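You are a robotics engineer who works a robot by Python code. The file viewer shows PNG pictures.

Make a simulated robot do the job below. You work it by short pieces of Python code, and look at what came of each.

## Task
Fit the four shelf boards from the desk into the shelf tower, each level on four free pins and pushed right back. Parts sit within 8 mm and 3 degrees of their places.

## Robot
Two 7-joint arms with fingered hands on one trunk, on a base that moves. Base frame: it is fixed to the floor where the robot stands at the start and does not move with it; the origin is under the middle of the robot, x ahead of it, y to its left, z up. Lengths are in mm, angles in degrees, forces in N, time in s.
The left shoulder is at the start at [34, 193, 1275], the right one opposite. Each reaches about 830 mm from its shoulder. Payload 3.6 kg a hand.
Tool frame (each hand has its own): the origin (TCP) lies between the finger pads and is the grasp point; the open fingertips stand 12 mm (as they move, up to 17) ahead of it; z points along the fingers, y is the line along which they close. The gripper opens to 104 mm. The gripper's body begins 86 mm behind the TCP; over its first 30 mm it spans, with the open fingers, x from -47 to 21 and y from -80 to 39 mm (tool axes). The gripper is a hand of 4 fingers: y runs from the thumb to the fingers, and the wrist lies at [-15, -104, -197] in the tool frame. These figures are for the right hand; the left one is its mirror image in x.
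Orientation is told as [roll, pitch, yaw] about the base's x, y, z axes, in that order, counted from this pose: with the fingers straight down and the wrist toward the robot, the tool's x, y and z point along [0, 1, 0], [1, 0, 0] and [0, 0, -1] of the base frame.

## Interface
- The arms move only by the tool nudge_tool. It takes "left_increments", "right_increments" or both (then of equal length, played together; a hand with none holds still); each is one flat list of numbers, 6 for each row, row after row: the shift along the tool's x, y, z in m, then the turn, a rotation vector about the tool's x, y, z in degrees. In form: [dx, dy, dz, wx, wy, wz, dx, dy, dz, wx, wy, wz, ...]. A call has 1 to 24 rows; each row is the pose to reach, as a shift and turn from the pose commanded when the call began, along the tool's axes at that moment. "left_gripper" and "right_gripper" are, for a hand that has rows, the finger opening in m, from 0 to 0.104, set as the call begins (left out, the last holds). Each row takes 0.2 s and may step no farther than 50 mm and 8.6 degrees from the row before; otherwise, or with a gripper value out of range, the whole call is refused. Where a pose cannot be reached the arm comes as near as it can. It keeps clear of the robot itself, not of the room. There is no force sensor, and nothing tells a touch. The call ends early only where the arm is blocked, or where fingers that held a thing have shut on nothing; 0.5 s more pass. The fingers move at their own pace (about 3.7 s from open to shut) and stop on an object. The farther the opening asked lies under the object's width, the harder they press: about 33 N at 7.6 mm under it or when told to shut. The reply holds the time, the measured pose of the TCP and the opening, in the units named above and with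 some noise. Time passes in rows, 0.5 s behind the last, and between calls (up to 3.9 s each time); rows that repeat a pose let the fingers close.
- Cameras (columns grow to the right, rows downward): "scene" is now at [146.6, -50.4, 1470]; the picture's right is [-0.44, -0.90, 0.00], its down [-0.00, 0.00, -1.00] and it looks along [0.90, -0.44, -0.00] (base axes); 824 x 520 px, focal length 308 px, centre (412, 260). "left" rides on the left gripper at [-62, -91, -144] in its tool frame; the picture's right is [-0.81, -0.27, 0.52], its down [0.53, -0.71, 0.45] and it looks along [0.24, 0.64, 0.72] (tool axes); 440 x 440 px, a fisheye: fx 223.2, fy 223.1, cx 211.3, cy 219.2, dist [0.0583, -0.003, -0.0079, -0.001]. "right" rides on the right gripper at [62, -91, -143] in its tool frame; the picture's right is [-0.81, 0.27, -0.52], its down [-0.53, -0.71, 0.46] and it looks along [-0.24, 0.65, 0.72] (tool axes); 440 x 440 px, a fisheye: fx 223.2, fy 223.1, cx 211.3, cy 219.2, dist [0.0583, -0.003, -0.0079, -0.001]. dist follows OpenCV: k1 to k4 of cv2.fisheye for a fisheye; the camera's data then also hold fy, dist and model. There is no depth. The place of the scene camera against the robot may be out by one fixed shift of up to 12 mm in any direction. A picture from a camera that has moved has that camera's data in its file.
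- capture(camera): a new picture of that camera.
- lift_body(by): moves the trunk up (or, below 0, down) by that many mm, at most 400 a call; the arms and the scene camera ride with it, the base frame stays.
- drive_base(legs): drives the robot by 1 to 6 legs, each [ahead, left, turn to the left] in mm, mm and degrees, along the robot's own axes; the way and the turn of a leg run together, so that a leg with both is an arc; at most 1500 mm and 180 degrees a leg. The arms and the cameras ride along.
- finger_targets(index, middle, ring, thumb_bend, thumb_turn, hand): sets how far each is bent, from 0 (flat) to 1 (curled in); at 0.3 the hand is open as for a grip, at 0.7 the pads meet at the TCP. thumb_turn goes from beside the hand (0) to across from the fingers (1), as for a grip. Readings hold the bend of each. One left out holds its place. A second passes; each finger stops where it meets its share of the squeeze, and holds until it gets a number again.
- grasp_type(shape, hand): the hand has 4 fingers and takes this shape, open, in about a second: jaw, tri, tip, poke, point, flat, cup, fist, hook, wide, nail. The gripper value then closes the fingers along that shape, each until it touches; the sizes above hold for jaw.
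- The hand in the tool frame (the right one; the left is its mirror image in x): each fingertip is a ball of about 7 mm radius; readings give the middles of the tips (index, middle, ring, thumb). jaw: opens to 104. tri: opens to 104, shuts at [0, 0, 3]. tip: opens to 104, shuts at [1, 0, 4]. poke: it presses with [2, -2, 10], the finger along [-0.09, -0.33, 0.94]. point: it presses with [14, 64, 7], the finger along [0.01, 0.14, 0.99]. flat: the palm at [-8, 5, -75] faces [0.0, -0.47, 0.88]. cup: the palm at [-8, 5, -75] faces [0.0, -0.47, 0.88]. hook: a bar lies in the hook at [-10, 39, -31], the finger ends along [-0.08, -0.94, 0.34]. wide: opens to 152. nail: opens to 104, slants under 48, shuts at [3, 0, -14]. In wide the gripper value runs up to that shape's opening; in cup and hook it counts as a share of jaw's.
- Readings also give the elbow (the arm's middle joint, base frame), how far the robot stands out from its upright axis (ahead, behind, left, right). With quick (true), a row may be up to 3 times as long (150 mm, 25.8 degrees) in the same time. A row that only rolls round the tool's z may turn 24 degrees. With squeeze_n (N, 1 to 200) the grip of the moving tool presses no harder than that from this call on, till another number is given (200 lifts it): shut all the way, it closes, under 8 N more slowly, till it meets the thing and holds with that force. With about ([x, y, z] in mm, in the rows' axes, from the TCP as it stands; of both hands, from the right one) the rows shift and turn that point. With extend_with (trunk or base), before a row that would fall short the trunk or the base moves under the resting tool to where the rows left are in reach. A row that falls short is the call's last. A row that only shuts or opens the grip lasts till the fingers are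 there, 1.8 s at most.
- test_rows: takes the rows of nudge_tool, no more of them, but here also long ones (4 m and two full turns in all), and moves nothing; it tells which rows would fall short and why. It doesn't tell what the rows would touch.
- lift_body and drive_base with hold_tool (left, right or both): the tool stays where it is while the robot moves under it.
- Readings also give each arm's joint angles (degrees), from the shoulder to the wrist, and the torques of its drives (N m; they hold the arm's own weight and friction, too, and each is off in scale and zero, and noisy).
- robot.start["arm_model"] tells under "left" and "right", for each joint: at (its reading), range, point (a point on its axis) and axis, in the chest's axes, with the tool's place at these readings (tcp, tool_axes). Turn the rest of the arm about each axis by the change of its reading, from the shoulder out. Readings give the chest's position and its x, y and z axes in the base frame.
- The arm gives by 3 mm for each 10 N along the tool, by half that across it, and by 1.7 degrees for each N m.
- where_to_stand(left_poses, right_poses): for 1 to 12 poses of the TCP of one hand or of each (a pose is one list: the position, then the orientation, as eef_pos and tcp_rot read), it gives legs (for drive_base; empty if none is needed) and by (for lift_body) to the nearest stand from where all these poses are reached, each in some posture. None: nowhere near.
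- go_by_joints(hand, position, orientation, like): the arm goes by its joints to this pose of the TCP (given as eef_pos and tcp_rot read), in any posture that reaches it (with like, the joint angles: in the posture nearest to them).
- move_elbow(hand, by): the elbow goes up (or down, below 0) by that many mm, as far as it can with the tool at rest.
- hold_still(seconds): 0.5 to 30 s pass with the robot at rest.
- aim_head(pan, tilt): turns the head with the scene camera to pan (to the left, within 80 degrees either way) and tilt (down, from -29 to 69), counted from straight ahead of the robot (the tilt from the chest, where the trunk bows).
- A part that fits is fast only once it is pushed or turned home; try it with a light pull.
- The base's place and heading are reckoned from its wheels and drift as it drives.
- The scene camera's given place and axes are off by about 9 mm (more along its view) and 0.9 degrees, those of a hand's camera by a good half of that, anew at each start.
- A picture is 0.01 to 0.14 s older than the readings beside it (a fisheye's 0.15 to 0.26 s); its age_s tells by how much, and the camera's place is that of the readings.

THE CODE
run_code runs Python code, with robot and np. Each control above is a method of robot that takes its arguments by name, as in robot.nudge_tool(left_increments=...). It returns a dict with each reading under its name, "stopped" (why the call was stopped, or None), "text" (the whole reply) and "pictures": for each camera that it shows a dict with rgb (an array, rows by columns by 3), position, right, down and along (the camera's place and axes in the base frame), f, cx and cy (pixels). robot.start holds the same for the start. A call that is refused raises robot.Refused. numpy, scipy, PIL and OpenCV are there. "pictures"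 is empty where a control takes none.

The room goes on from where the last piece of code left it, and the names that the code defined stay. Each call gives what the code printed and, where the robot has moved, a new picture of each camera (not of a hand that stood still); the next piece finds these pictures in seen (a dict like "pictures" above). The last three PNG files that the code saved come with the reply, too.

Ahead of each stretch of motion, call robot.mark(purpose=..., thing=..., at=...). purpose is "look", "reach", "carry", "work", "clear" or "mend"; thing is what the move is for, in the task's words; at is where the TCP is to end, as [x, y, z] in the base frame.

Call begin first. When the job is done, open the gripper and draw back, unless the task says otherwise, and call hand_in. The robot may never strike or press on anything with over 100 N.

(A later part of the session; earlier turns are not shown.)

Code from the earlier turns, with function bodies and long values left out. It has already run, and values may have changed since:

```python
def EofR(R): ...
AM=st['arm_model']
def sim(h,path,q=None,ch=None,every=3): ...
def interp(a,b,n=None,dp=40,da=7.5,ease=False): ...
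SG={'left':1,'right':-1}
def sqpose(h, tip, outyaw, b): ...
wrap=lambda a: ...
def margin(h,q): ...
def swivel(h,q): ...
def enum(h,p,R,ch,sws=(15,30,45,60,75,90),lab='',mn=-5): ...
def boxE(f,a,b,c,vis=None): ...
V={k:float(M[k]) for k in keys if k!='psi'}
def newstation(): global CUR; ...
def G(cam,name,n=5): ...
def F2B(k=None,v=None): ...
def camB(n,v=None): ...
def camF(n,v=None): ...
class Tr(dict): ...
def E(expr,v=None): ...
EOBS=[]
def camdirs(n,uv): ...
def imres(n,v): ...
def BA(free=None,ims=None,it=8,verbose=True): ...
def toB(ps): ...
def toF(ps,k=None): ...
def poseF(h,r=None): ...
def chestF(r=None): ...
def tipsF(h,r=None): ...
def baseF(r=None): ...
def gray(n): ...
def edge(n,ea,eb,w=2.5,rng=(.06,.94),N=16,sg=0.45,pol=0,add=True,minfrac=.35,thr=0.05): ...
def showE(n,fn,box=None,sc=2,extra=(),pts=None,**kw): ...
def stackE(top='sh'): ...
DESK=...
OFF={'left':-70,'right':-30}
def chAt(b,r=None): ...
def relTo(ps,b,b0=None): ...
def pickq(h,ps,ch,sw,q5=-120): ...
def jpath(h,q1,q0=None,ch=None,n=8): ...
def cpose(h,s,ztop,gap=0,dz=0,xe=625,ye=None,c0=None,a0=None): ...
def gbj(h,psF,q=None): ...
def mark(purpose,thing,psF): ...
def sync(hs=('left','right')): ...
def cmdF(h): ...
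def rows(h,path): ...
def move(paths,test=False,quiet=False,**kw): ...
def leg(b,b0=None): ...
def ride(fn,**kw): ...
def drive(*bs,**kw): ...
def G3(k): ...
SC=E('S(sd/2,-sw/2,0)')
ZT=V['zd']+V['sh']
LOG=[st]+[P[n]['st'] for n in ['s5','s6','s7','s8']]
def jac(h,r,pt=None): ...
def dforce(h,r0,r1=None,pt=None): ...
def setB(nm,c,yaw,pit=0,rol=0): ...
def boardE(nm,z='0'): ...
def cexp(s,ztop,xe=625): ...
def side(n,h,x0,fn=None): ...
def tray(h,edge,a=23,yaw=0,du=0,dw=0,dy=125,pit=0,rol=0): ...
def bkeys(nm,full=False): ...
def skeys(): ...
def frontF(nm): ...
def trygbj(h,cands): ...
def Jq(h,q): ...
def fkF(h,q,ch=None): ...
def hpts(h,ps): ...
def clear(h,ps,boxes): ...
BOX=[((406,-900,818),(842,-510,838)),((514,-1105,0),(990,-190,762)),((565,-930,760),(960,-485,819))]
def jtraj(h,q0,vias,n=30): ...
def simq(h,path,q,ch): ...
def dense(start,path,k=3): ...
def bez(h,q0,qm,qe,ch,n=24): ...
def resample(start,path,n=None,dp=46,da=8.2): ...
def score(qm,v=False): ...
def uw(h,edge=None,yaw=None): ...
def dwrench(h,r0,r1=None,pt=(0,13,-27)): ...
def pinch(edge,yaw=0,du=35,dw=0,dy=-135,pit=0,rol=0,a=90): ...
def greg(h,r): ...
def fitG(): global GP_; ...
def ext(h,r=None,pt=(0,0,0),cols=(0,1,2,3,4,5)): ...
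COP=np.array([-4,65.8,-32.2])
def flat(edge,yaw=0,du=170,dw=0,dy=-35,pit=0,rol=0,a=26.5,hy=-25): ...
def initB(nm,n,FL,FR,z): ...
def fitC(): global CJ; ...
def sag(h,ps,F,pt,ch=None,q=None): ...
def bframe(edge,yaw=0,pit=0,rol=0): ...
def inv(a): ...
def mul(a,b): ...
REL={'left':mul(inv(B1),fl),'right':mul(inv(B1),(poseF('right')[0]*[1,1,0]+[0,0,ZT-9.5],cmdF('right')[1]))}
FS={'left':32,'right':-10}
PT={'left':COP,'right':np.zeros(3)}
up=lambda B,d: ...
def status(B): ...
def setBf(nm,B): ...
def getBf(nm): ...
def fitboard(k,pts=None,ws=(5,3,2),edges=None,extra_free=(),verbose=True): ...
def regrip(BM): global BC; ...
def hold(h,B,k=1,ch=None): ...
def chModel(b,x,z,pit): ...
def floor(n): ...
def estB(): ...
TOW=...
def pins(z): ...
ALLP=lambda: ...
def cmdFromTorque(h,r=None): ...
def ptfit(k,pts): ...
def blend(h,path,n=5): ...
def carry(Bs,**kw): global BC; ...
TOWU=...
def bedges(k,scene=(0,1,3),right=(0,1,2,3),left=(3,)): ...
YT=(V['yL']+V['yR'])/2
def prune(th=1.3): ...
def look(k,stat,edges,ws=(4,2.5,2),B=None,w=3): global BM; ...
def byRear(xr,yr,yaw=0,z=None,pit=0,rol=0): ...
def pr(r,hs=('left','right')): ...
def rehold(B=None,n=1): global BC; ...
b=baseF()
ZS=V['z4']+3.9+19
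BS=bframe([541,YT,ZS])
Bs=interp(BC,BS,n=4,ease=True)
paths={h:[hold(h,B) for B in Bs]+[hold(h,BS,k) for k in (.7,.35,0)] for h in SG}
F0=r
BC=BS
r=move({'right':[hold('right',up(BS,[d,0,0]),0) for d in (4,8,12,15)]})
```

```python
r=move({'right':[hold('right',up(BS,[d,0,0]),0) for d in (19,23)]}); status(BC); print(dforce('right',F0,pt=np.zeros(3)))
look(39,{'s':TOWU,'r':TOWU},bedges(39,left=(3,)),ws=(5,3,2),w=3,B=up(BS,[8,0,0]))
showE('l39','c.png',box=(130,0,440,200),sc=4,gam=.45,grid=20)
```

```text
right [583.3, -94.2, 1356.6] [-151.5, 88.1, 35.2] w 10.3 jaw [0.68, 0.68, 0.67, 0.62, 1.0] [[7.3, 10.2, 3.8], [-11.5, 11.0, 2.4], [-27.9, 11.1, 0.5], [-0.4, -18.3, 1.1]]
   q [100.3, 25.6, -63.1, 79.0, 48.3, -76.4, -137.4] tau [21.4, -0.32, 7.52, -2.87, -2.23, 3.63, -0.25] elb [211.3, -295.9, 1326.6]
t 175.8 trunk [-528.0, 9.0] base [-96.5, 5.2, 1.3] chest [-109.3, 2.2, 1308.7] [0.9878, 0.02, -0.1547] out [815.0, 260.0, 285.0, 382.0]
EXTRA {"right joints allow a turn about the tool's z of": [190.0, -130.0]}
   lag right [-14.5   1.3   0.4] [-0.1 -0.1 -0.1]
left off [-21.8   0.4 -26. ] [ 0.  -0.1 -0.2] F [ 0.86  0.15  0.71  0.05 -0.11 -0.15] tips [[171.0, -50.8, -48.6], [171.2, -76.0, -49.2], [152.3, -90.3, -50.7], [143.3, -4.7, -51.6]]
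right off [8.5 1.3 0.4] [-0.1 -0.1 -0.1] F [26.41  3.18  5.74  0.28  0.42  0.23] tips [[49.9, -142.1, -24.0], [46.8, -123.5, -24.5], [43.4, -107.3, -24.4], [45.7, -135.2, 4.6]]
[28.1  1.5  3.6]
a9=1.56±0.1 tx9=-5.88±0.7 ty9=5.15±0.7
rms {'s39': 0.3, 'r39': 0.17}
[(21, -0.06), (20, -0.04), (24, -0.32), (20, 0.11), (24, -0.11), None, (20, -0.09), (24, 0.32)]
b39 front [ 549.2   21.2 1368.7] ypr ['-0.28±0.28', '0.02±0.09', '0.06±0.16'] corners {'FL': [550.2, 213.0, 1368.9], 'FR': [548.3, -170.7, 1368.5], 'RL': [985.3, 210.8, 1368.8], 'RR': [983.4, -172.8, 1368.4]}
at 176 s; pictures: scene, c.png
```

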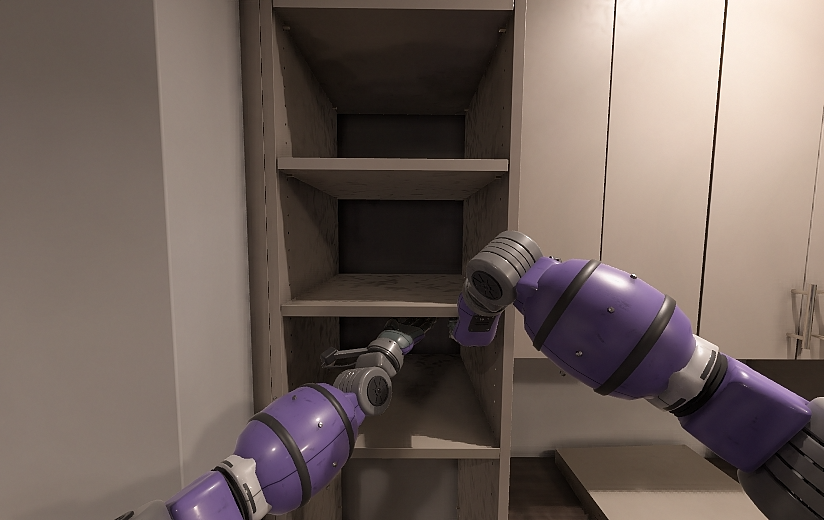

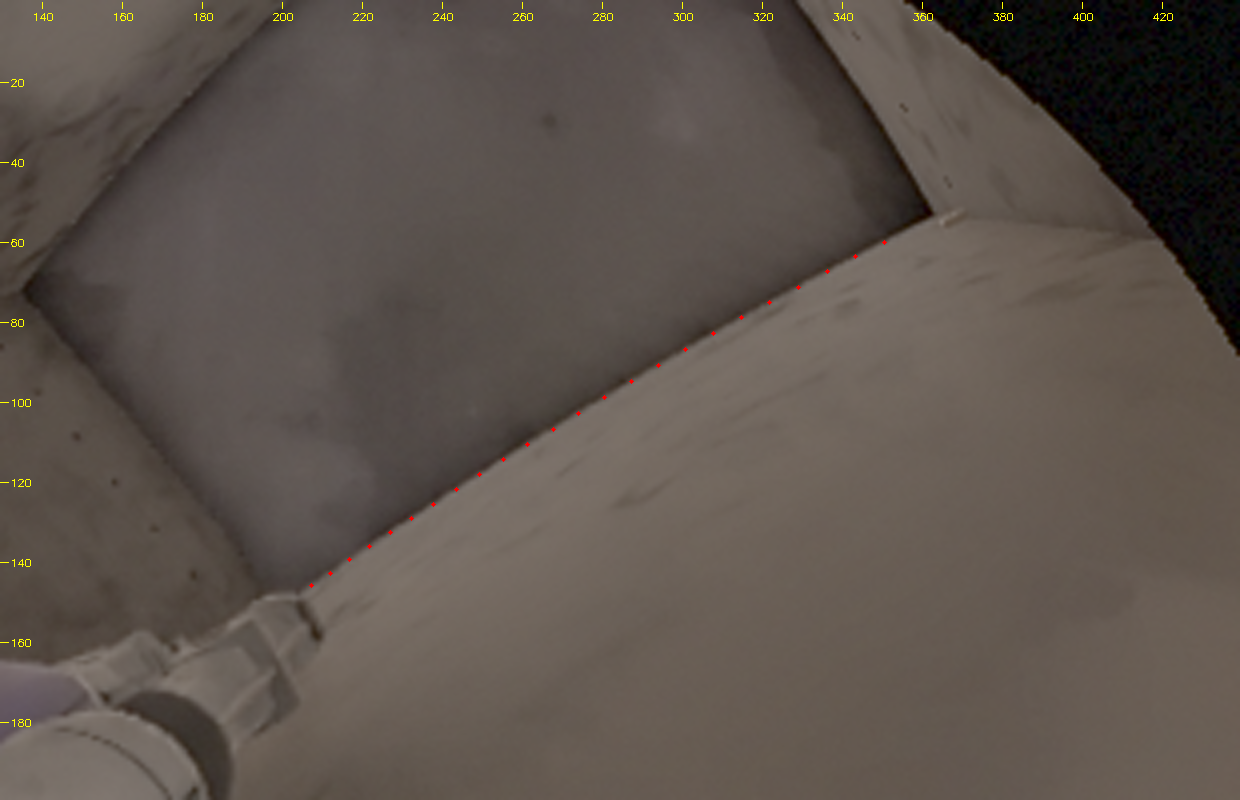

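```python
def release(BS,back=215,dzL=-15,nm='first shelf board',d0=9):
    pr0=hold('right',up(BS,[d0,0,-1]),0); mark('clear',nm,up(pr0,[-110,0,0]))
    move({'right':interp(cmdF('right'),pr0,n=2)})
    r=move({'right':[pr0]},right_gripper=0.104)
    if r['stopped'] or r['right_width']<45: return r
    r=move({'right':interp(pr0,up(pr0,[-110,0,0]),n=9,ease=True),'left':interp(cmdF('left'),up(cmdF('left'),[-back,25,dzL]),n=9,ease=True)}); LOG.append(r); return r
r=release(BS)
print(tipsF('left'),tipsF('right'))
look(40,{'s':TOWU,'r':TOWU},bedges(40,left=(0,3)),ws=(4,2),w=3,B=up(BS,[8,0,-1.5]))
```

```text
right [582.5, -95.5, 1355.9] [-149.9, 88.0, 36.7] w 10.6 jaw [0.68, 0.68, 0.67, 0.62, 1.0] [[8.5, 10.5, 4.1], [-11.5, 11.0, 2.4], [-27.9, 11.1, 0.5], [0.6, -17.8, 2.2]]
   q [100.2, 26.3, -63.0, 81.1, 47.9, -77.3, -136.1] tau [19.15, -2.14, 6.12, 1.5, 0.12, 0.89, -0.06] elb [211.2, -300.9, 1323.6]
t 176.6 trunk [-528.0, 9.0] base [-95.9, 5.2, 1.3] chest [-103.7, 1.1, 1308.3] [0.9871, 0.0203, -0.1586] out [820.0, 260.0, 285.0, 385.0]
EXTRA {"right joints allow a turn about the tool's z of": [190.0, -130.0]}
   lag right [-1.3  0.   0.7] [ 0.  -0.2 -0.2]
right [580.0, -93.0, 1357.6] [-146.8, 87.9, 39.9] w 103.0 jaw [0.31, 0.3, 0.3, 0.3, 0.97] [[6.1, 56.6, 2.7], [-11.1, 59.7, 3.4], [-27.5, 59.0, -0.8], [-0.2, -60.6, 1.8]]
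   q [100.2, 26.3, -62.9, 81.2, 48.1, -77.3, -136.1] tau [19.03, 0.12, 6.42, 0.56, -0.53, 0.6, -0.04] elb [211.2, -300.9, 1323.6]
t 178.5 trunk [-528.0, 9.0] base [-96.3, 5.2, 1.3] chest [-105.3, 3.1, 1308.5] [0.9872, 0.02, -0.1579] out [819.0, 260.0, 286.0, 385.0]
EXTRA {"right joints allow a turn about the tool's z of": [190.0, -130.0]}
   lag right [-3.7  2.6  2.4] [ 0.2 -0.2 -0.1]
right [472.1, -96.7, 1355.2] [-146.7, 87.9, 40.0] w 103.0 jaw [0.31, 0.3, 0.3, 0.3, 0.97] [[6.1, 56.6, 2.7], [-11.1, 59.7, 3.4], [-28.9, 59.9, 0.1], [-0.2, -60.6, 1.8]]
   q [98.3, 36.3, -60.4, 110.2, 50.2, -90.9, -122.2] tau [16.09, -0.29, 6.52, -0.69, -0.65, 0.4, -0.04] elb [187.2, -348.8, 1318.5]
left [423.4, 32.8, 1366.6] [-178.4, 27.0, -24.6] w 96.2 flat [0.0, 0.0, 0.0, 0.32, 0.0] [[-11.2, 95.8, -23.6], [11.3, 106.1, -18.4], [32.6, 97.2, -24.1], [-39.9, 57.0, -47.5]]
   q [61.2, 32.6, -58.4, 117.4, -41.4, -40.7, -93.7] tau [15.78, 0.62, 4.57, 3.59, -0.65, 0.04, -0.15] elb [134.7, 344.5, 1150.2]
t 181.4 trunk [-528.0, 9.0] base [-96.3, 5.2, 1.3] chest [-105.3, 3.1, 1308.5] [0.9873, 0.02, -0.1578] out [604.0, 260.0, 412.0, 430.0]
EXTRA {"left joints allow a turn about the tool's z of": [170.0, -360.0], "right joints allow a turn about the tool's z of": [180.0, -130.0]}
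   lag right [-1.7  1.8  0. ] [ 0.2 -0.2 -0.1]
   lag left [-1.4 -0.  -0.3] [ 0.1 -0.  -0.4]
[[ 502.23    -6.424 1302.367]
 [ 502.347  -31.702 1301.762]
 [ 483.347  -45.913 1300.196]
 [ 474.738   39.791 1299.409]] [[ 479.882 -119.41  1298.598]
 [ 479.123 -102.15  1295.868]
 [ 474.245  -84.715 1295.925]
 [ 475.056 -115.887 1415.818]]
a9=1.53±0.1 tx9=-5.65±0.6 ty9=5.71±0.8
rms {'s40': 0.25, 'r40': 0.19}
[(21, -0.1), (17, 0.19), (24, -0.24), (19, 0.09), (24, -0.29), None, (23, -0.04), (18, -0.03), (24, 0.35)]
b40 front [ 550.8   19.5 1368.1] ypr ['0.05±0.37', '-0.09±0.06', '0.00±0.12'] corners {'FL': [550.7, 211.4, 1368.1], 'FR': [551.0, -172.3, 1368.1], 'RL': [985.8, 211.7, 1368.8], 'RR': [986.1, -171.9, 1368.8]}
at 181 s; pictures: scene, right, left
```

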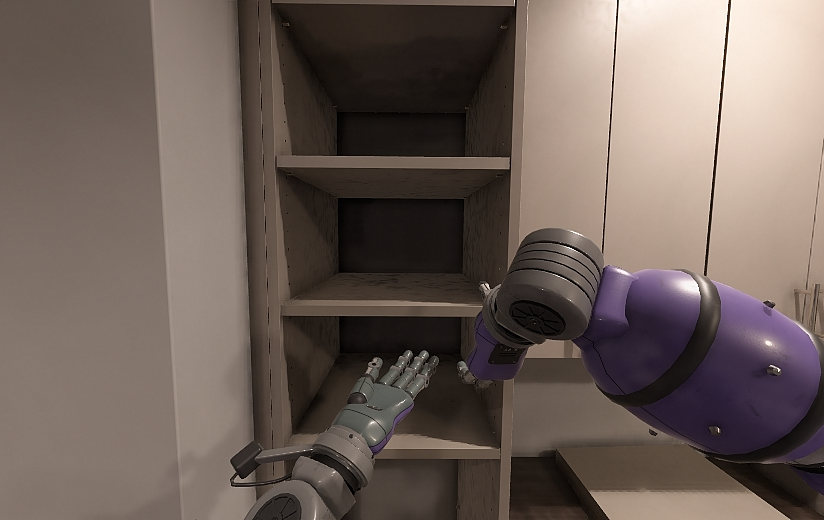

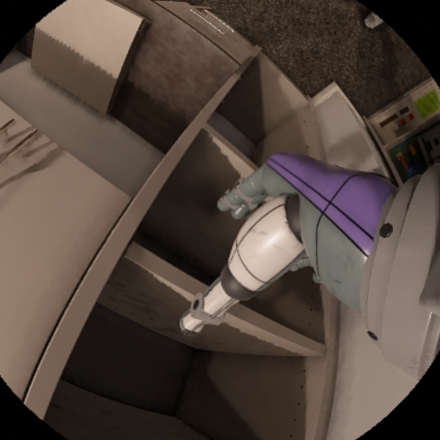

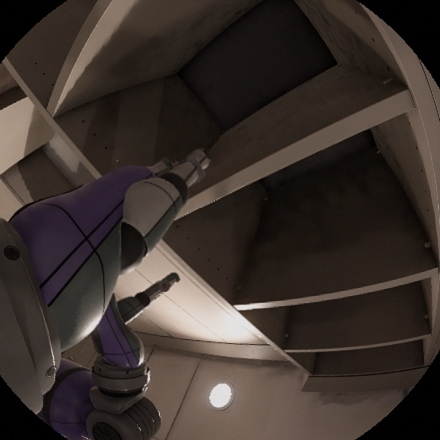

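```python
mark('reach','second shelf board',cpose('left',0,ZT-19))
drive(np.array([-125,SC[1]+30,0]))
ride(robot.lift_body,by=-130)
LAST=robot.aim_head(pan=0,tilt=35); sync(); LOG.append(LAST)
G3(41)
TH=V['sh']/4; ZT=V['zd']+3*TH; SC=E('S(sd/2,-sw/2,0)')
setB('b41',[SC[0]-3,SC[1],ZT],3-90)
showE('s41','a.png',box=(150,60,650,400),sc=3,extra=boardE('b41')+DESK,grid=20)
```

```text
legs [[-33.0, -676.3, 0.23]]
left [408.2, -651.5, 1368.3] [-178.5, 27.1, -23.5] w 96.2 flat [0.0, 0.0, 0.0, 0.32, 0.0] [[-11.2, 95.8, -23.6], [11.3, 106.1, -18.4], [32.6, 97.2, -24.1], [-39.9, 57.0, -47.5]]
   q [61.2, 32.7, -58.4, 117.6, -41.3, -40.8, -93.8] tau [15.33, 1.22, 4.86, 3.33, -0.62, 0.08, -0.15] elb [114.7, -340.0, 1150.4]
right [459.4, -779.2, 1356.4] [-146.9, 88.0, 40.8] w 103.0 jaw [0.31, 0.3, 0.3, 0.3, 0.97] [[6.1, 56.6, 2.7], [-11.1, 59.7, 3.4], [-28.9, 59.9, 0.1], [-0.2, -60.6, 1.8]]
   q [98.3, 36.4, -60.4, 110.2, 50.2, -90.9, -122.2] tau [16.13, -0.24, 6.47, -0.71, -0.65, 0.41, -0.03] elb [177.3, -1033.8, 1317.1]
t 187.7 trunk [-527.0, 9.0] base [-110.4, -688.1, 1.9] chest [-119.5, -690.1, 1307.9] [0.9868, 0.0366, -0.1576] out [604.0, 260.0, 413.0, 430.0]
left [407.5, -650.9, 1238.0] [-178.3, 27.2, -23.4] w 96.2 flat [0.0, 0.0, 0.0, 0.32, 0.0] [[-11.3, 96.1, -25.0], [11.3, 106.1, -18.4], [32.6, 97.2, -24.1], [-39.9, 57.0, -47.5]]
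   q [71.3, 30.7, -50.8, 131.1, -33.3, -45.2, -111.1] tau [12.98, 1.88, 3.65, 3.39, -0.71, 0.49, -0.08] elb [152.4, -347.2, 972.5]
right [459.2, -779.6, 1227.4] [-144.0, 87.9, 43.8] w 103.0 jaw [0.31, 0.3, 0.3, 0.3, 0.97] [[6.1, 56.6, 2.7], [-11.1, 59.7, 3.4], [-28.9, 59.9, 0.1], [-0.2, -60.6, 1.8]]
   q [115.9, 36.7, -52.9, 121.6, 52.8, -102.1, -118.0] tau [14.22, 0.61, 5.56, -1.01, -0.71, 0.48, 0.01] elb [237.3, -1037.6, 1171.2]
t 189.8 trunk [-397.0, 139.0] base [-110.4, -687.9, 1.9] chest [-56.9, -686.9, 1174.2] [0.8787, 0.0326, -0.4763] out [603.0, 260.0, 406.0, 435.0]
at 191 s; pictures: scene, right, left, a.png
```

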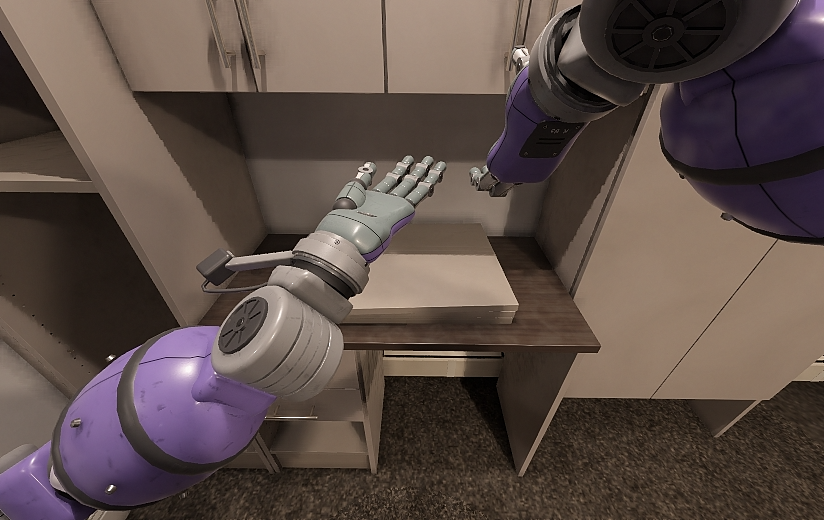

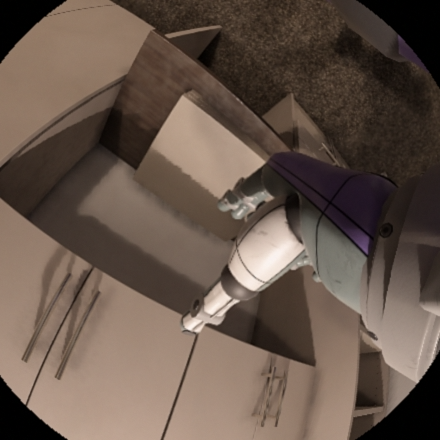

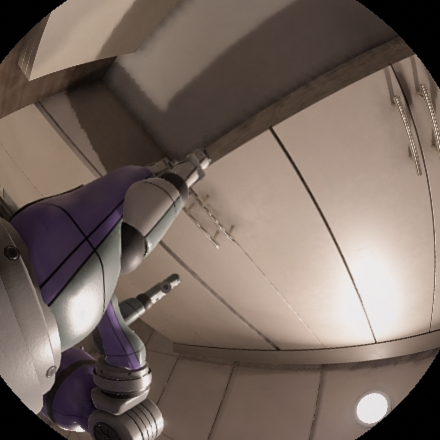

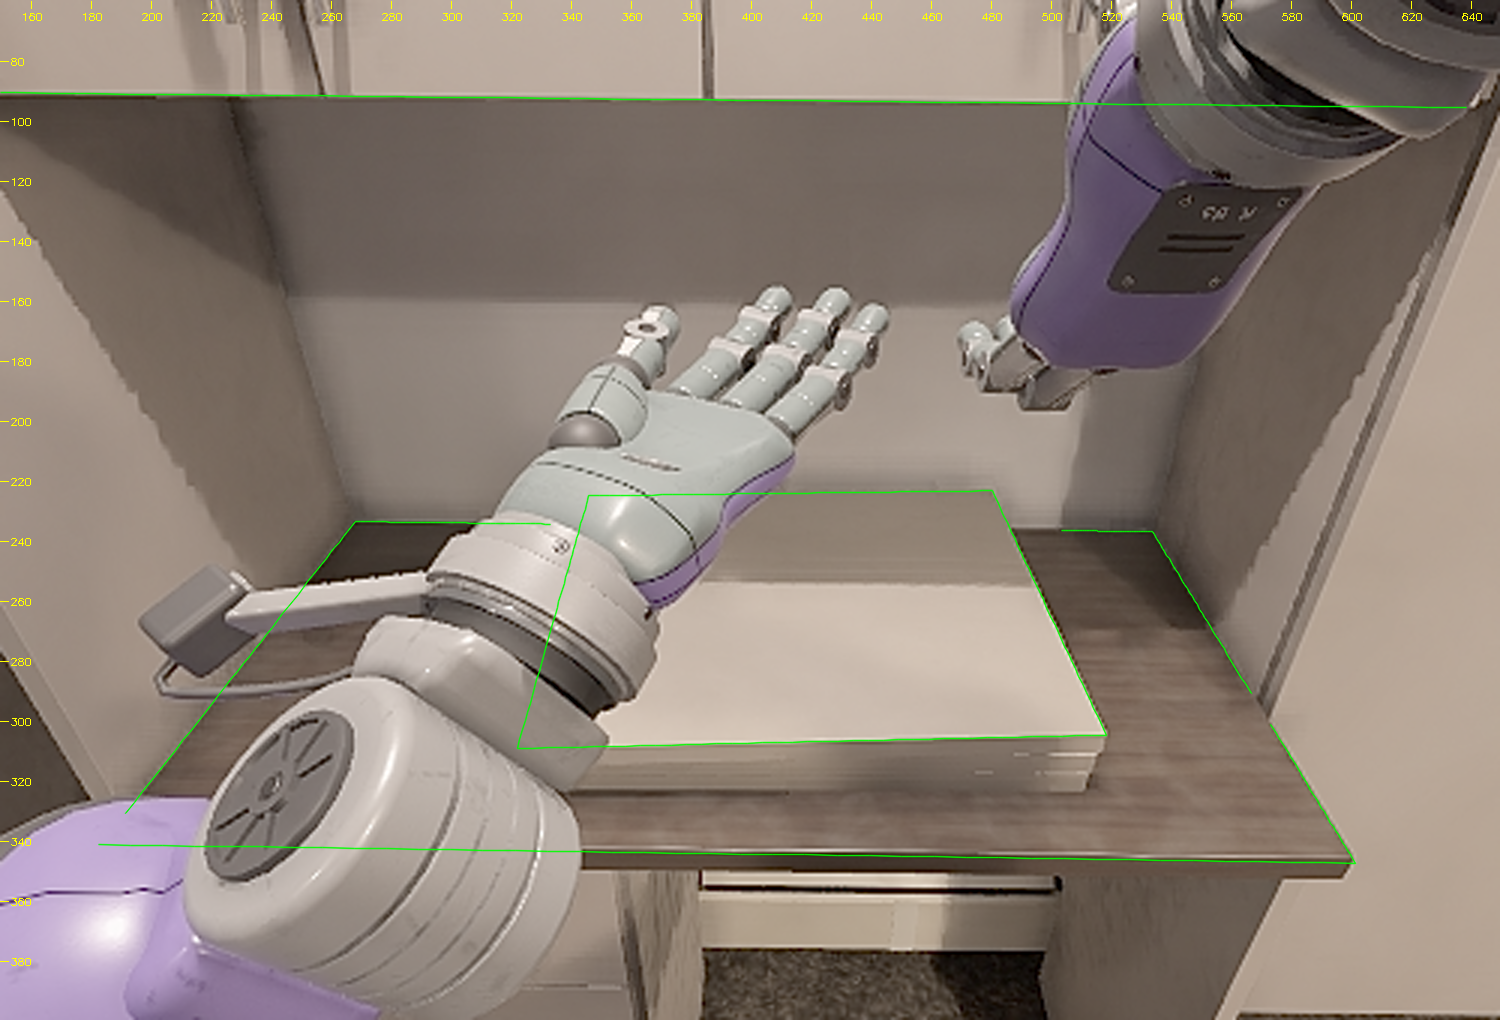

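```python
import inspect
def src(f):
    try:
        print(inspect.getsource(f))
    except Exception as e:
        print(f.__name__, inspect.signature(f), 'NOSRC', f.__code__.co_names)
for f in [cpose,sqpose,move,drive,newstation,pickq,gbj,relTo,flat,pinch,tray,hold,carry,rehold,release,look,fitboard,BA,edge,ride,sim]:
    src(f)
```

```text
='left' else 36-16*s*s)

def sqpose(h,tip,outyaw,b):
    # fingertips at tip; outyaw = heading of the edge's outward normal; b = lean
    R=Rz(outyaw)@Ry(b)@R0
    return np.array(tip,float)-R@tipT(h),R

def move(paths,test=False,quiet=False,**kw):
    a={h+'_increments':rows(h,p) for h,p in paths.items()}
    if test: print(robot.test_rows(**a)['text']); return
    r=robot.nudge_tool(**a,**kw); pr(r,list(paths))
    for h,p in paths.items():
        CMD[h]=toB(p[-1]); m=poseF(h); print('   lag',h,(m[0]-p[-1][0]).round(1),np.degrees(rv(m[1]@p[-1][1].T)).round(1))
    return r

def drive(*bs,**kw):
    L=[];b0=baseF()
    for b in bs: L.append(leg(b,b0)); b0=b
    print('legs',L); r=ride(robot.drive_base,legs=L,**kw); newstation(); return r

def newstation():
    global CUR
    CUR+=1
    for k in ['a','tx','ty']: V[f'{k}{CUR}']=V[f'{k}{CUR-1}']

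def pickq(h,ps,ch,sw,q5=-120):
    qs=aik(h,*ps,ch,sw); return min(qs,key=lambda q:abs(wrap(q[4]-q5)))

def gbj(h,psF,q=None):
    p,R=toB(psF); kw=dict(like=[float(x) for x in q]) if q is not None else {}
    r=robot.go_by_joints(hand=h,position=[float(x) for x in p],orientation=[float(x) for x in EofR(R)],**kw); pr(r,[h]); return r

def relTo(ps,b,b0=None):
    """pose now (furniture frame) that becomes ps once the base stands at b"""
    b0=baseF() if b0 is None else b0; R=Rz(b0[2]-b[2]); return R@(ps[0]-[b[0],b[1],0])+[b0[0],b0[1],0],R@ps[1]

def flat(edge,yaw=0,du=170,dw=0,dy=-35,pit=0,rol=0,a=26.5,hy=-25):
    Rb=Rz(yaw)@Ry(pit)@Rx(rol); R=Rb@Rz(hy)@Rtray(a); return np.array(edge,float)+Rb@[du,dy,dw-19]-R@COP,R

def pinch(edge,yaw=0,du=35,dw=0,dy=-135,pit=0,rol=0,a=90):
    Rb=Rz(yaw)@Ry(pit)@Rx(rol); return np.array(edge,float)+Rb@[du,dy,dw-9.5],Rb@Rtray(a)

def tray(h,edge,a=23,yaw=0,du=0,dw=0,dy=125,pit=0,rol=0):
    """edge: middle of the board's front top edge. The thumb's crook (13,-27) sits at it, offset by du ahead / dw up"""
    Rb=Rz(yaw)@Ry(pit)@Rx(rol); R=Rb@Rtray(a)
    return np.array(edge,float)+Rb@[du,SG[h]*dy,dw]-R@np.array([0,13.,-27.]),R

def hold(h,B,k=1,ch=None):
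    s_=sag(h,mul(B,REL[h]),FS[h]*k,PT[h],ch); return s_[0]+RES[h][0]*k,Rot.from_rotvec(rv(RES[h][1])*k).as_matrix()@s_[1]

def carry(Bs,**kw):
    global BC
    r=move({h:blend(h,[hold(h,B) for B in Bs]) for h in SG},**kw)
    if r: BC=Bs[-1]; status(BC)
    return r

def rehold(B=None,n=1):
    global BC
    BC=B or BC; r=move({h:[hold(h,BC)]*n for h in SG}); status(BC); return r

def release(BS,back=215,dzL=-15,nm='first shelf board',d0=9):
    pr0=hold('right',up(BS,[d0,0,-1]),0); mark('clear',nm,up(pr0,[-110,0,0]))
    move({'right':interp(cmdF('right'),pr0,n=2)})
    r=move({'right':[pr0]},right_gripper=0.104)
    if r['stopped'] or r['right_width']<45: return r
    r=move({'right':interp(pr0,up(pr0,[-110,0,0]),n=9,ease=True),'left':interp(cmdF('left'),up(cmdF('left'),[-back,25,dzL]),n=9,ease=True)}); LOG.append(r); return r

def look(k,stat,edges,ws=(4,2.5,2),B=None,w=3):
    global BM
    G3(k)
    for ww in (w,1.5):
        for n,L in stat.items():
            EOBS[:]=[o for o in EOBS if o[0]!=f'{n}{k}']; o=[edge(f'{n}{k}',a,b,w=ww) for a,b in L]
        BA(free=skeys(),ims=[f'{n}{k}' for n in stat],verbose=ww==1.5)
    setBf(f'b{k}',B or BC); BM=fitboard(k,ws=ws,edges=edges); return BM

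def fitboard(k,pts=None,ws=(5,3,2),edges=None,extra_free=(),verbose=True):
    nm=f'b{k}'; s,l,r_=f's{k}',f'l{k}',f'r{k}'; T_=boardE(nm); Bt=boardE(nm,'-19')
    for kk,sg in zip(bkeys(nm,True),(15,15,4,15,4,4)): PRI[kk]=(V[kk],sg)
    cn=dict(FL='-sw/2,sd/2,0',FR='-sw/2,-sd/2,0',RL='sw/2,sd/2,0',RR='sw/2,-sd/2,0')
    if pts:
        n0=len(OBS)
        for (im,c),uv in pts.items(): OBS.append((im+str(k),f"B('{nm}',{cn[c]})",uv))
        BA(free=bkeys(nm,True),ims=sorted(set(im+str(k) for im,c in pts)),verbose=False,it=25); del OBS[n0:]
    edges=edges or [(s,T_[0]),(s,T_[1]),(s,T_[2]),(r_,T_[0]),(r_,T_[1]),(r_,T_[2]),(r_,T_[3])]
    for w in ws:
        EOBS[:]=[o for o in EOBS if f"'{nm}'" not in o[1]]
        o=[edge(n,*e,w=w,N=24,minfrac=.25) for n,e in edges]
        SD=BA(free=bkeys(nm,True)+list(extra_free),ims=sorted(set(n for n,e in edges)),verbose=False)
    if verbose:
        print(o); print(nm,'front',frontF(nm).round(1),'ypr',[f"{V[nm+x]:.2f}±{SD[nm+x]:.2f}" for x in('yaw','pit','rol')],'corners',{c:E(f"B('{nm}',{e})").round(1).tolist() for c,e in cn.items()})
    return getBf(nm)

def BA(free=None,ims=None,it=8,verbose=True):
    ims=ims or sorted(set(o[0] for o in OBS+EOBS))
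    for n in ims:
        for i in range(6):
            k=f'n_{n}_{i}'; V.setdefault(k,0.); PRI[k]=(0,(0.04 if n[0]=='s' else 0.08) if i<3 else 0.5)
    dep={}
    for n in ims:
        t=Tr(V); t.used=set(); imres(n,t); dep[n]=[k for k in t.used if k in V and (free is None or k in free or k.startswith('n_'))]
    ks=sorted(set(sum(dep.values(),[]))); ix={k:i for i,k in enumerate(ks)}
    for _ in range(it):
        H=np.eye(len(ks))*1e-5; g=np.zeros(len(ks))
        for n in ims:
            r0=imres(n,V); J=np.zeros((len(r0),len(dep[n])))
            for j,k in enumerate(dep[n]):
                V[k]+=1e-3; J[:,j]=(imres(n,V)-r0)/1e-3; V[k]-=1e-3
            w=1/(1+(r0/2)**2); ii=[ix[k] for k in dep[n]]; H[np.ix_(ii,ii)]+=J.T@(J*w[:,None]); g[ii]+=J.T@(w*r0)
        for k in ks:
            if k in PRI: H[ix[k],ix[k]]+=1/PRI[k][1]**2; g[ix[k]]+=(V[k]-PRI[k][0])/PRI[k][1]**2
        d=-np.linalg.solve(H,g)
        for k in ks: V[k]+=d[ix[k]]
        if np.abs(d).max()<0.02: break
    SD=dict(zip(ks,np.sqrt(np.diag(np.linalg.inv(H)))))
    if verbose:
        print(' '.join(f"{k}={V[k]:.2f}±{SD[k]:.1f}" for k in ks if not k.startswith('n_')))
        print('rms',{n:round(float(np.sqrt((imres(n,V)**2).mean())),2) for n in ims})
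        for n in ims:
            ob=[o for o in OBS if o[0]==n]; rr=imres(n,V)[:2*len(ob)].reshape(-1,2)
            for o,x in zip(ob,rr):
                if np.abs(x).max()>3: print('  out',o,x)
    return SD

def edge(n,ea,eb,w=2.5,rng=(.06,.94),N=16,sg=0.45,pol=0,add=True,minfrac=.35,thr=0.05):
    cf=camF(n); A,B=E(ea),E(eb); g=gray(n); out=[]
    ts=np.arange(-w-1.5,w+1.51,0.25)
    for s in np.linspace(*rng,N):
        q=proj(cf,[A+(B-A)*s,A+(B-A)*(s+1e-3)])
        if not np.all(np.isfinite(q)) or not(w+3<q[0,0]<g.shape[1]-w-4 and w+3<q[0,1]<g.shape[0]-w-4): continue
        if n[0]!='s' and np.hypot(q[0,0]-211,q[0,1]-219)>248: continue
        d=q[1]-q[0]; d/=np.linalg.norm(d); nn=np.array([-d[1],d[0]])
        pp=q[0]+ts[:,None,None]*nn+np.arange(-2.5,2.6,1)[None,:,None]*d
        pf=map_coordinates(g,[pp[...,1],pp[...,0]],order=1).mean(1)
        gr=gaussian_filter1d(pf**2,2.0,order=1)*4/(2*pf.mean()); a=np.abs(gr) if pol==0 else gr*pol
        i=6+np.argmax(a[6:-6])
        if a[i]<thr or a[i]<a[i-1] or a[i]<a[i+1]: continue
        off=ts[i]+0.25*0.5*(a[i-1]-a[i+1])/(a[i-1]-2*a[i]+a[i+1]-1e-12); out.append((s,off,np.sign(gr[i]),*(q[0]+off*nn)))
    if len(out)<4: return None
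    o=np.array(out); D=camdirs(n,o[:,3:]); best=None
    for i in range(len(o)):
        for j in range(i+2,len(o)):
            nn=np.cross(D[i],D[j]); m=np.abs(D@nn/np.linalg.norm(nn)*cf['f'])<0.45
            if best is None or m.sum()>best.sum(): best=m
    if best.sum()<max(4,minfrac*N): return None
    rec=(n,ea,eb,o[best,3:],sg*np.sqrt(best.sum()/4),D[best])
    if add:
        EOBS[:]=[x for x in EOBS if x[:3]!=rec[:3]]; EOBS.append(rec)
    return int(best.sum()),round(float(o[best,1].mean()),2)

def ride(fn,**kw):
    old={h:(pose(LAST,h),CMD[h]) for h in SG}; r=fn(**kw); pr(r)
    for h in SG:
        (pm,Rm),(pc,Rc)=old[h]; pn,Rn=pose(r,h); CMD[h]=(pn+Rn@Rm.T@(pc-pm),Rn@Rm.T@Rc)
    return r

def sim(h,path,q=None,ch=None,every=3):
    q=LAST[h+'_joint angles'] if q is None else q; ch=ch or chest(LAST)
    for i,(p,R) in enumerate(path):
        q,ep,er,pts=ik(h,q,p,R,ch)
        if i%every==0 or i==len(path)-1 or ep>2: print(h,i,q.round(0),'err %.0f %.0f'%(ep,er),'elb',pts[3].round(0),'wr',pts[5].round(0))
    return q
at 191 s; pictures: none, as the robot has not moved
```

```python
print(LAST['text'])
print({k:round(v,1) for k,v in V.items() if not k.startswith('n_') and not k.startswith('b')})
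print('DESK',DESK); print('TOW',TOW); print('TOWU',TOWU); print('BOX',BOX); print('COP',COP,'PT',PT,'FS',FS,'OFF',OFF)
print(AM['left']['range'],AM['right']['range'])
print(AM['left']['point'])
showE('s41','a.png',sc=2,extra=DESK+boardE('b41'))
```

```text
t: 191.2
left_eef_pos: [408.0, -650.6, 1237.8]
left_tcp_rot: [-178.3, 27.2, -23.4]
left_width: 96.2
left_shape: flat
left_bend: [0.0, 0.0, 0.0, 0.32, 0.0]
left_fingertips: [[-11.3, 96.1, -25.0], [11.3, 106.1, -18.4], [32.6, 97.2, -24.1], [-39.9, 57.0, -47.5]]
left_joint angles: [71.2, 30.7, -50.8, 131.0, -33.5, -45.1, -111.0]
left_joint torques: [13.39, 0.96, 3.61, 3.58, -0.64, 0.4, -0.13]
left_elbow: [150.1, -344.4, 970.6]
right_eef_pos: [459.9, -780.9, 1226.6]
right_tcp_rot: [-143.1, 88.0, 44.7]
right_width: 103.0
right_shape: jaw
right_bend: [0.31, 0.3, 0.3, 0.3, 0.97]
right_fingertips: [[6.1, 56.6, 2.7], [-11.1, 59.7, 3.4], [-28.9, 59.9, 0.1], [-0.2, -60.6, 1.8]]
right_joint angles: [115.7, 36.8, -52.9, 121.7, 52.7, -102.0, -118.0]
right_joint torques: [14.41, 0.27, 5.85, -1.36, -0.65, 0.39, -0.03]
right_elbow: [235.3, -1037.7, 1167.9]
trunk travel left (down, up): [-397.0, 139.0]
robot x, y, heading: [-110.4, -687.9, 1.9]
stands out: [604.0, 260.0, 406.0, 435.0]
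chest position: [-56.8, -686.9, 1174.2]
chest axes: [[0.8786, 0.0326, -0.4764], [-0.0371, 0.9993, 0.0], [0.476, 0.0177, 0.8792]]
head pan, tilt: [-0.1, 35.0]
{'xf': np.float64(543.9), 'xb': np.float64(985.2), 'yR': np.float64(-174.2), 'yL': np.float64(214.1), 't': np.float64(22.7), 'zf': np.float64(1109.0), 'zb': np.float64(156.8), 'xp1': np.float64(588.0), 'xp2': np.float64(934.6), 'z1': np.float64(370.8), 'z2': np.float64(625.1), 'z3': np.float64(877.1), 'z4': np.float64(1347.5), 'z5': np.float64(1597.2), 'pl': np.float64(11.2), 'xd': np.float64(514.3), 'zd': np.float64(761.4), 'sx0': np.float64(571.2), 'sy0': np.float64(-489.5), 'sw': np.float64(435.1), 'sd': np.float64(383.7), 'sh': np.float64(76.5), 'spsi': np.float64(0.8), 'h0': np.float64(1462.6), 'hp': np.float64(32.0), 'xs0': np.float64(546.6), 'xs1': np.float64(984.7), 'zs': np.float64(1600.8), 'xff': np.float64(546.1), 'xw': np.float64(980.6), 'yd': np.float64(-194.8), 'zc': np.float64(1224.9), 'xc': np.float64(675.2), 'ydR': np.float64(-1103.4), 'dt': np.float64(22.6), 'yc1': np.float64(-419.5), 'yc2': np.float64(-643.4), 'yc3': np.float64(-867.0), 'yc4': -1100, 'ydF': np.float64(-1103.9), 'xl': np.float64(545.8), 'yl': np.float64(-1095.9), 'yl2': np.float64(-556.8), 'scene0': np.float64(0.0), 'scene1': np.float64(0.1), 'scene2': np.float64(-0.5), 'scene3': np.float64(7.4), 'scene4': np.float64(0.3), 'scene5': np.float64(-13.9), 'left0': np.float64(-0.1), 'left1': np.float64(0.4), 'left2': np.float64(0.4), 'left3': np.float64(-0.7), 'left4': np.float64(-4.9), 'left5': np.float64(5.4), 'right0': np.float64(-0.4), 'right1': np.float64(0.1), 'right2': np.float64(-0.1), 'right3': np.float64(-2.2), 'right4': np.float64(4.9), 'right5': np.float64(-3.1), 'shift0': np.float64(4.0), 'shift1': np.float64(1.2), 'shift2':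 np.float64(0.5), 'a0': np.float64(1.1), 'tx0': np.float64(-0.0), 'ty0': np.float64(0.0), 'a1': np.float64(1.2), 'tx1': np.float64(-1.4), 'ty1': np.float64(2.7), 'a2': np.float64(1.2), 'tx2': np.float64(-2.7), 'ty2': np.float64(2.2), 'a3': np.float64(1.3), 'tx3': np.float64(-6.0), 'ty3': np.float64(2.3), 'a4': np.float64(1.3), 'tx4': np.float64(-8.6), 'ty4': np.float64(3.2), 'a5': np.float64(1.5), 'tx5': np.float64(-7.3), 'ty5': np.float64(2.7), 'a6': np.float64(1.4), 'tx6': np.float64(-6.5), 'ty6': np.float64(3.1), 'a7': np.float64(1.5), 'tx7': np.float64(-6.5), 'ty7': np.float64(5.0), 'a8': np.float64(1.4), 'tx8': np.float64(-6.0), 'ty8': np.float64(4.1), 'a9': np.float64(1.5), 'tx9': np.float64(-5.6), 'ty9': np.float64(5.7), 'a10': np.float64(1.5), 'tx10': np.float64(-5.6), 'ty10': np.float64(5.7)}
DESK [('xd,yd,zd', 'xd,ydF,zd'), ('xw,yR-t,zd', 'xw,-420,zd'), ('xw,-1000,zd', 'xw,ydR,zd'), ('xd,ydF,zd', '660,ydF,zd'), ('700,ydR,zd', 'xw,ydR,zd'), ('xf,yR-t,zd', 'xw,yR-t,zd'), ('xc,-220,zc', 'xc,-1080,zc')]
TOW [('xf,yR,700', 'xf,yR,1080'), ('xf,yR,1120', 'xf,yR,1590'), ('xf,yL,700', 'xf,yL,1080'), ('xf,yL,1120', 'xf,yL,1590'), ('xff,yR,zf-bt', 'xff,yL,zf-bt'), ('xb,yL,1120', 'xb,yL,1590'), ('xb,yR,1120', 'xb,yR,1590'), ('xb,yL,700', 'xb,yL,1000'), ('xb,yR,700', 'xb,yR,1000'), ('xb,yR,zf', 'xb,yL,zf')]
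TOWU [('xf,yR,1400', 'xf,yR,1590'), ('xf,yR,1630', 'xf,yR,1850'), ('xf,yL,1400', 'xf,yL,1590'), ('xf,yL,1630', 'xf,yL,1850'), ('xb,yL,1400', 'xb,yL,1590'), ('xb,yR,1400', 'xb,yR,1590'), ('xs0,yL,zs', 'xs0,yR,zs'), ('xs0,yL,zs+bt', 'xs0,yR,zs+bt'), ('xs1,yL,zs', 'xs1,yR,zs')]
BOX [((406, -900, 818), (842, -510, 838)), ((514, -1105, 0), (990, -190, 762)), ((565, -930, 760), (960, -485, 819))]
COP [ -4.   65.8 -32.2] PT {'left': array([ -4. ,  65.8, -32.2]), 'right': array([0., 0., 0.])} FS {'left': 33, 'right': -9} OFF {'left': -70, 'right': -30}
[[-66.0, 170.0], [-23.0, 147.0], [-147.0, 147.0], [2.0, 144.0], [-164.0, 164.0], [-115.0, 115.0], [-172.0, 172.0]] [[-66.0, 170.0], [-23.0, 147.0], [-147.0, 147.0], [2.0, 144.0], [-164.0, 164.0], [-115.0, 115.0], [-172.0, 172.0]]
[[20.0, 124.6, 0.0], [20.0, 192.6, 0.0], [103.2, 229.5, -21.9], [310.1, 290.0, -67.4], [352.8, 205.4, -48.7], [383.0, 18.5, 1.4], [426.7, 18.5, -32.0]]
at 191 s; pictures: a.png
```

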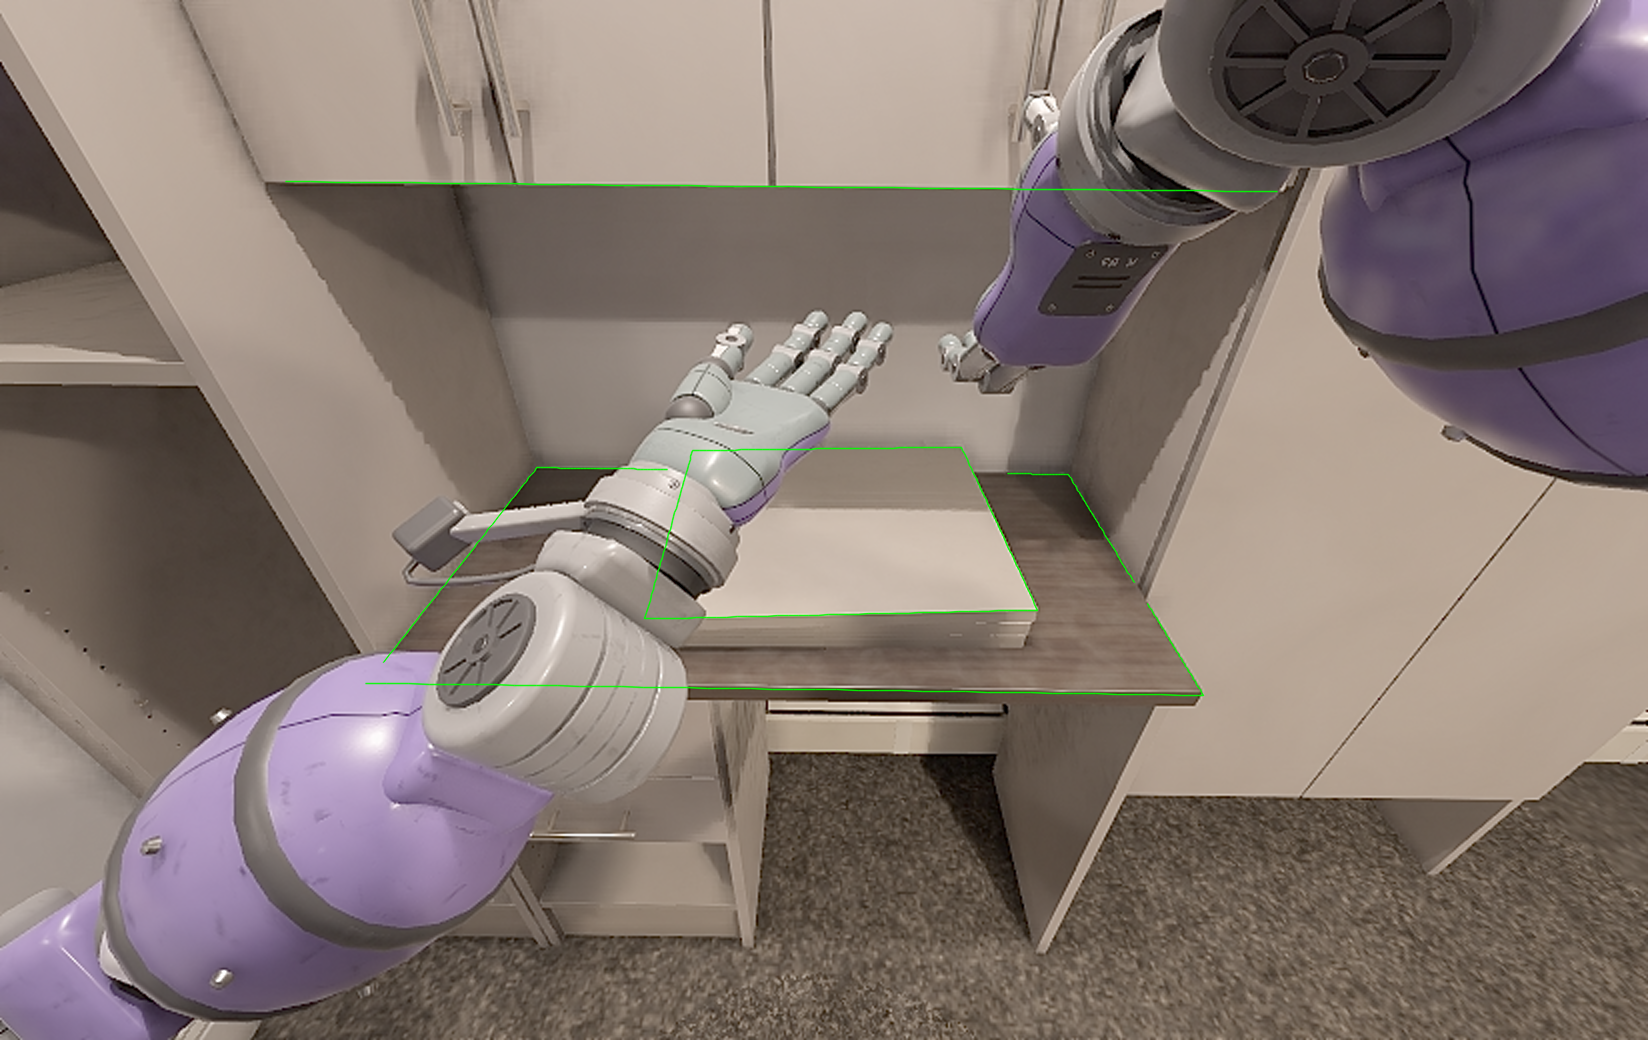

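```python
for ww in (3,1.5):
    EOBS[:]=[o for o in EOBS if o[0]!='s41']; print([edge('s41',a,b,w=ww) for a,b in DESK])
    BA(free=skeys(),ims=['s41'],verbose=ww==1.5)
for ww in (3,1.5):
    print([edge('s41',a,b,w=ww) for a,b in boardE('b41')]); BA(free=bkeys('b41'),ims=['s41'],verbose=ww==1.5)
print(baseF(),SC,ZT)
def pl(ps):
    p,R=toB(ps); return [float(x) for x in list(p)+list(EofR(R))]
for zn in ('z1','z2','z3'):
    zt=V[zn]+22
    L=[flat([541,YT,zt],du=165,dy=-45,dw=dw) for dw in (20,-25)]; Rr=[pinch([x,YT,zt]) for x in (541,565)]
    print(zn,robot.where_to_stand(left_poses=[pl(p) for p in L],right_poses=[pl(p) for p in Rr])['text'])
print(REL)
for h,ps in (('left',flat([541,YT,392],du=165,dy=-45)),('right',pinch([541,YT,392]))):
    print(h,'wrist',ps[0]+ps[1]@[-SG[h]*-15,-104,-197],'cam',ps[0]+ps[1]@[-SG[h]*62,-91,-144])
```

```text
[(11, -0.98), (10, -0.62), (16, -0.44), (16, 0.43), (15, 0.17), (12, 0.05), (12, -0.23)]
[(14, 0.16), (12, 0.07), (16, 0.05), (16, 0.08), (15, -0.02), (13, -0.14), (12, 0.07)]
a10=1.68±0.1 tx10=-5.44±1.7 ty10=3.18±1.9
rms {'s41': 0.22}
[(6, 0.7), (7, -1.11), (14, 0.77), (15, 0.13)]
[None, (10, -0.57), (14, 0.18), (15, -0.23)]
b41x=761.06±0.8 b41y=-703.35±0.7 b41yaw=-87.02±0.3
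rms {'s41': 0.36}
[-125.221 -687.701    0.216] [ 766.047 -704.384  761.353] 818.7523098745014
z1 legs: None
by: None
z2 legs: [[375.0, 375.0, 0.0]]
by: -200.0
z3 legs: [[300.0, 375.0, 0.0]]
by: 0.0
{'left': (array([120.207, -29.067,  41.574]), array([[-0.446,  0.802,  0.397],
       [-0.895, -0.388, -0.221],
       [-0.024, -0.454,  0.891]])), 'right': (array([  36.692, -136.635,  -14.174]), array([[ 0.092,  0.025,  0.995],
       [-0.996,  0.019,  0.091],
       [-0.017, -0.999,  0.027]]))}
left wrist [493.604  53.022 301.279] cam [558.122 107.896 342.91 ]
right wrist [ 379.    -100.056  486.5  ] cam [ 432.    -177.056  473.5  ]
at 191 s; pictures: scene
```

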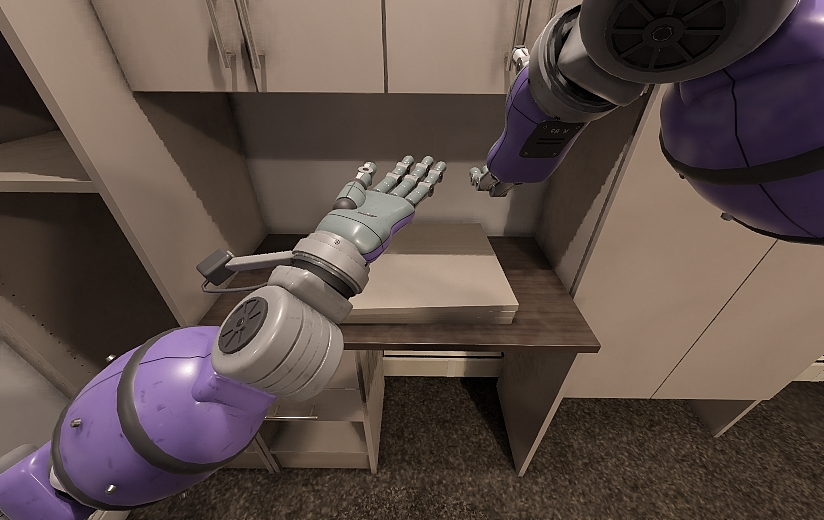

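```python
import time
def wts(L=None,R=None):
    kw={}
    if L: kw['left_poses']=[pl(p) for p in L]
    if R: kw['right_poses']=[pl(p) for p in R]
    return robot.where_to_stand(**kw)['text'].replace('\n',' ')
t0=time.time()
for zt in (520,470,430,400,370):
    print(zt,'L',wts(L=[flat([250,-650,zt],du=165,dy=-45)]),'| R',wts(R=[pinch([250,-650,zt])]),time.time()-t0)
```

```text
520 L legs: [] by: -300.0 | R legs: [] by: -100.0 0.5952932834625244
470 L legs: [[150.0, -150.0, 0.0]] by: -300.0 | R legs: [] by: -200.0 1.201791524887085
430 L legs: [[150.0, -150.0, 0.0]] by: -300.0 | R legs: [] by: -200.0 1.767446517944336
400 L legs: [[150.0, -150.0, 0.0]] by: -300.0 | R legs: [[0.0, 75.0, 0.0]] by: -200.0 2.407932758331299
370 L legs: None by: None | R legs: [[-75.0, 0.0, 0.0]] by: -300.0 2.978168487548828
at 191 s; pictures: scene
```

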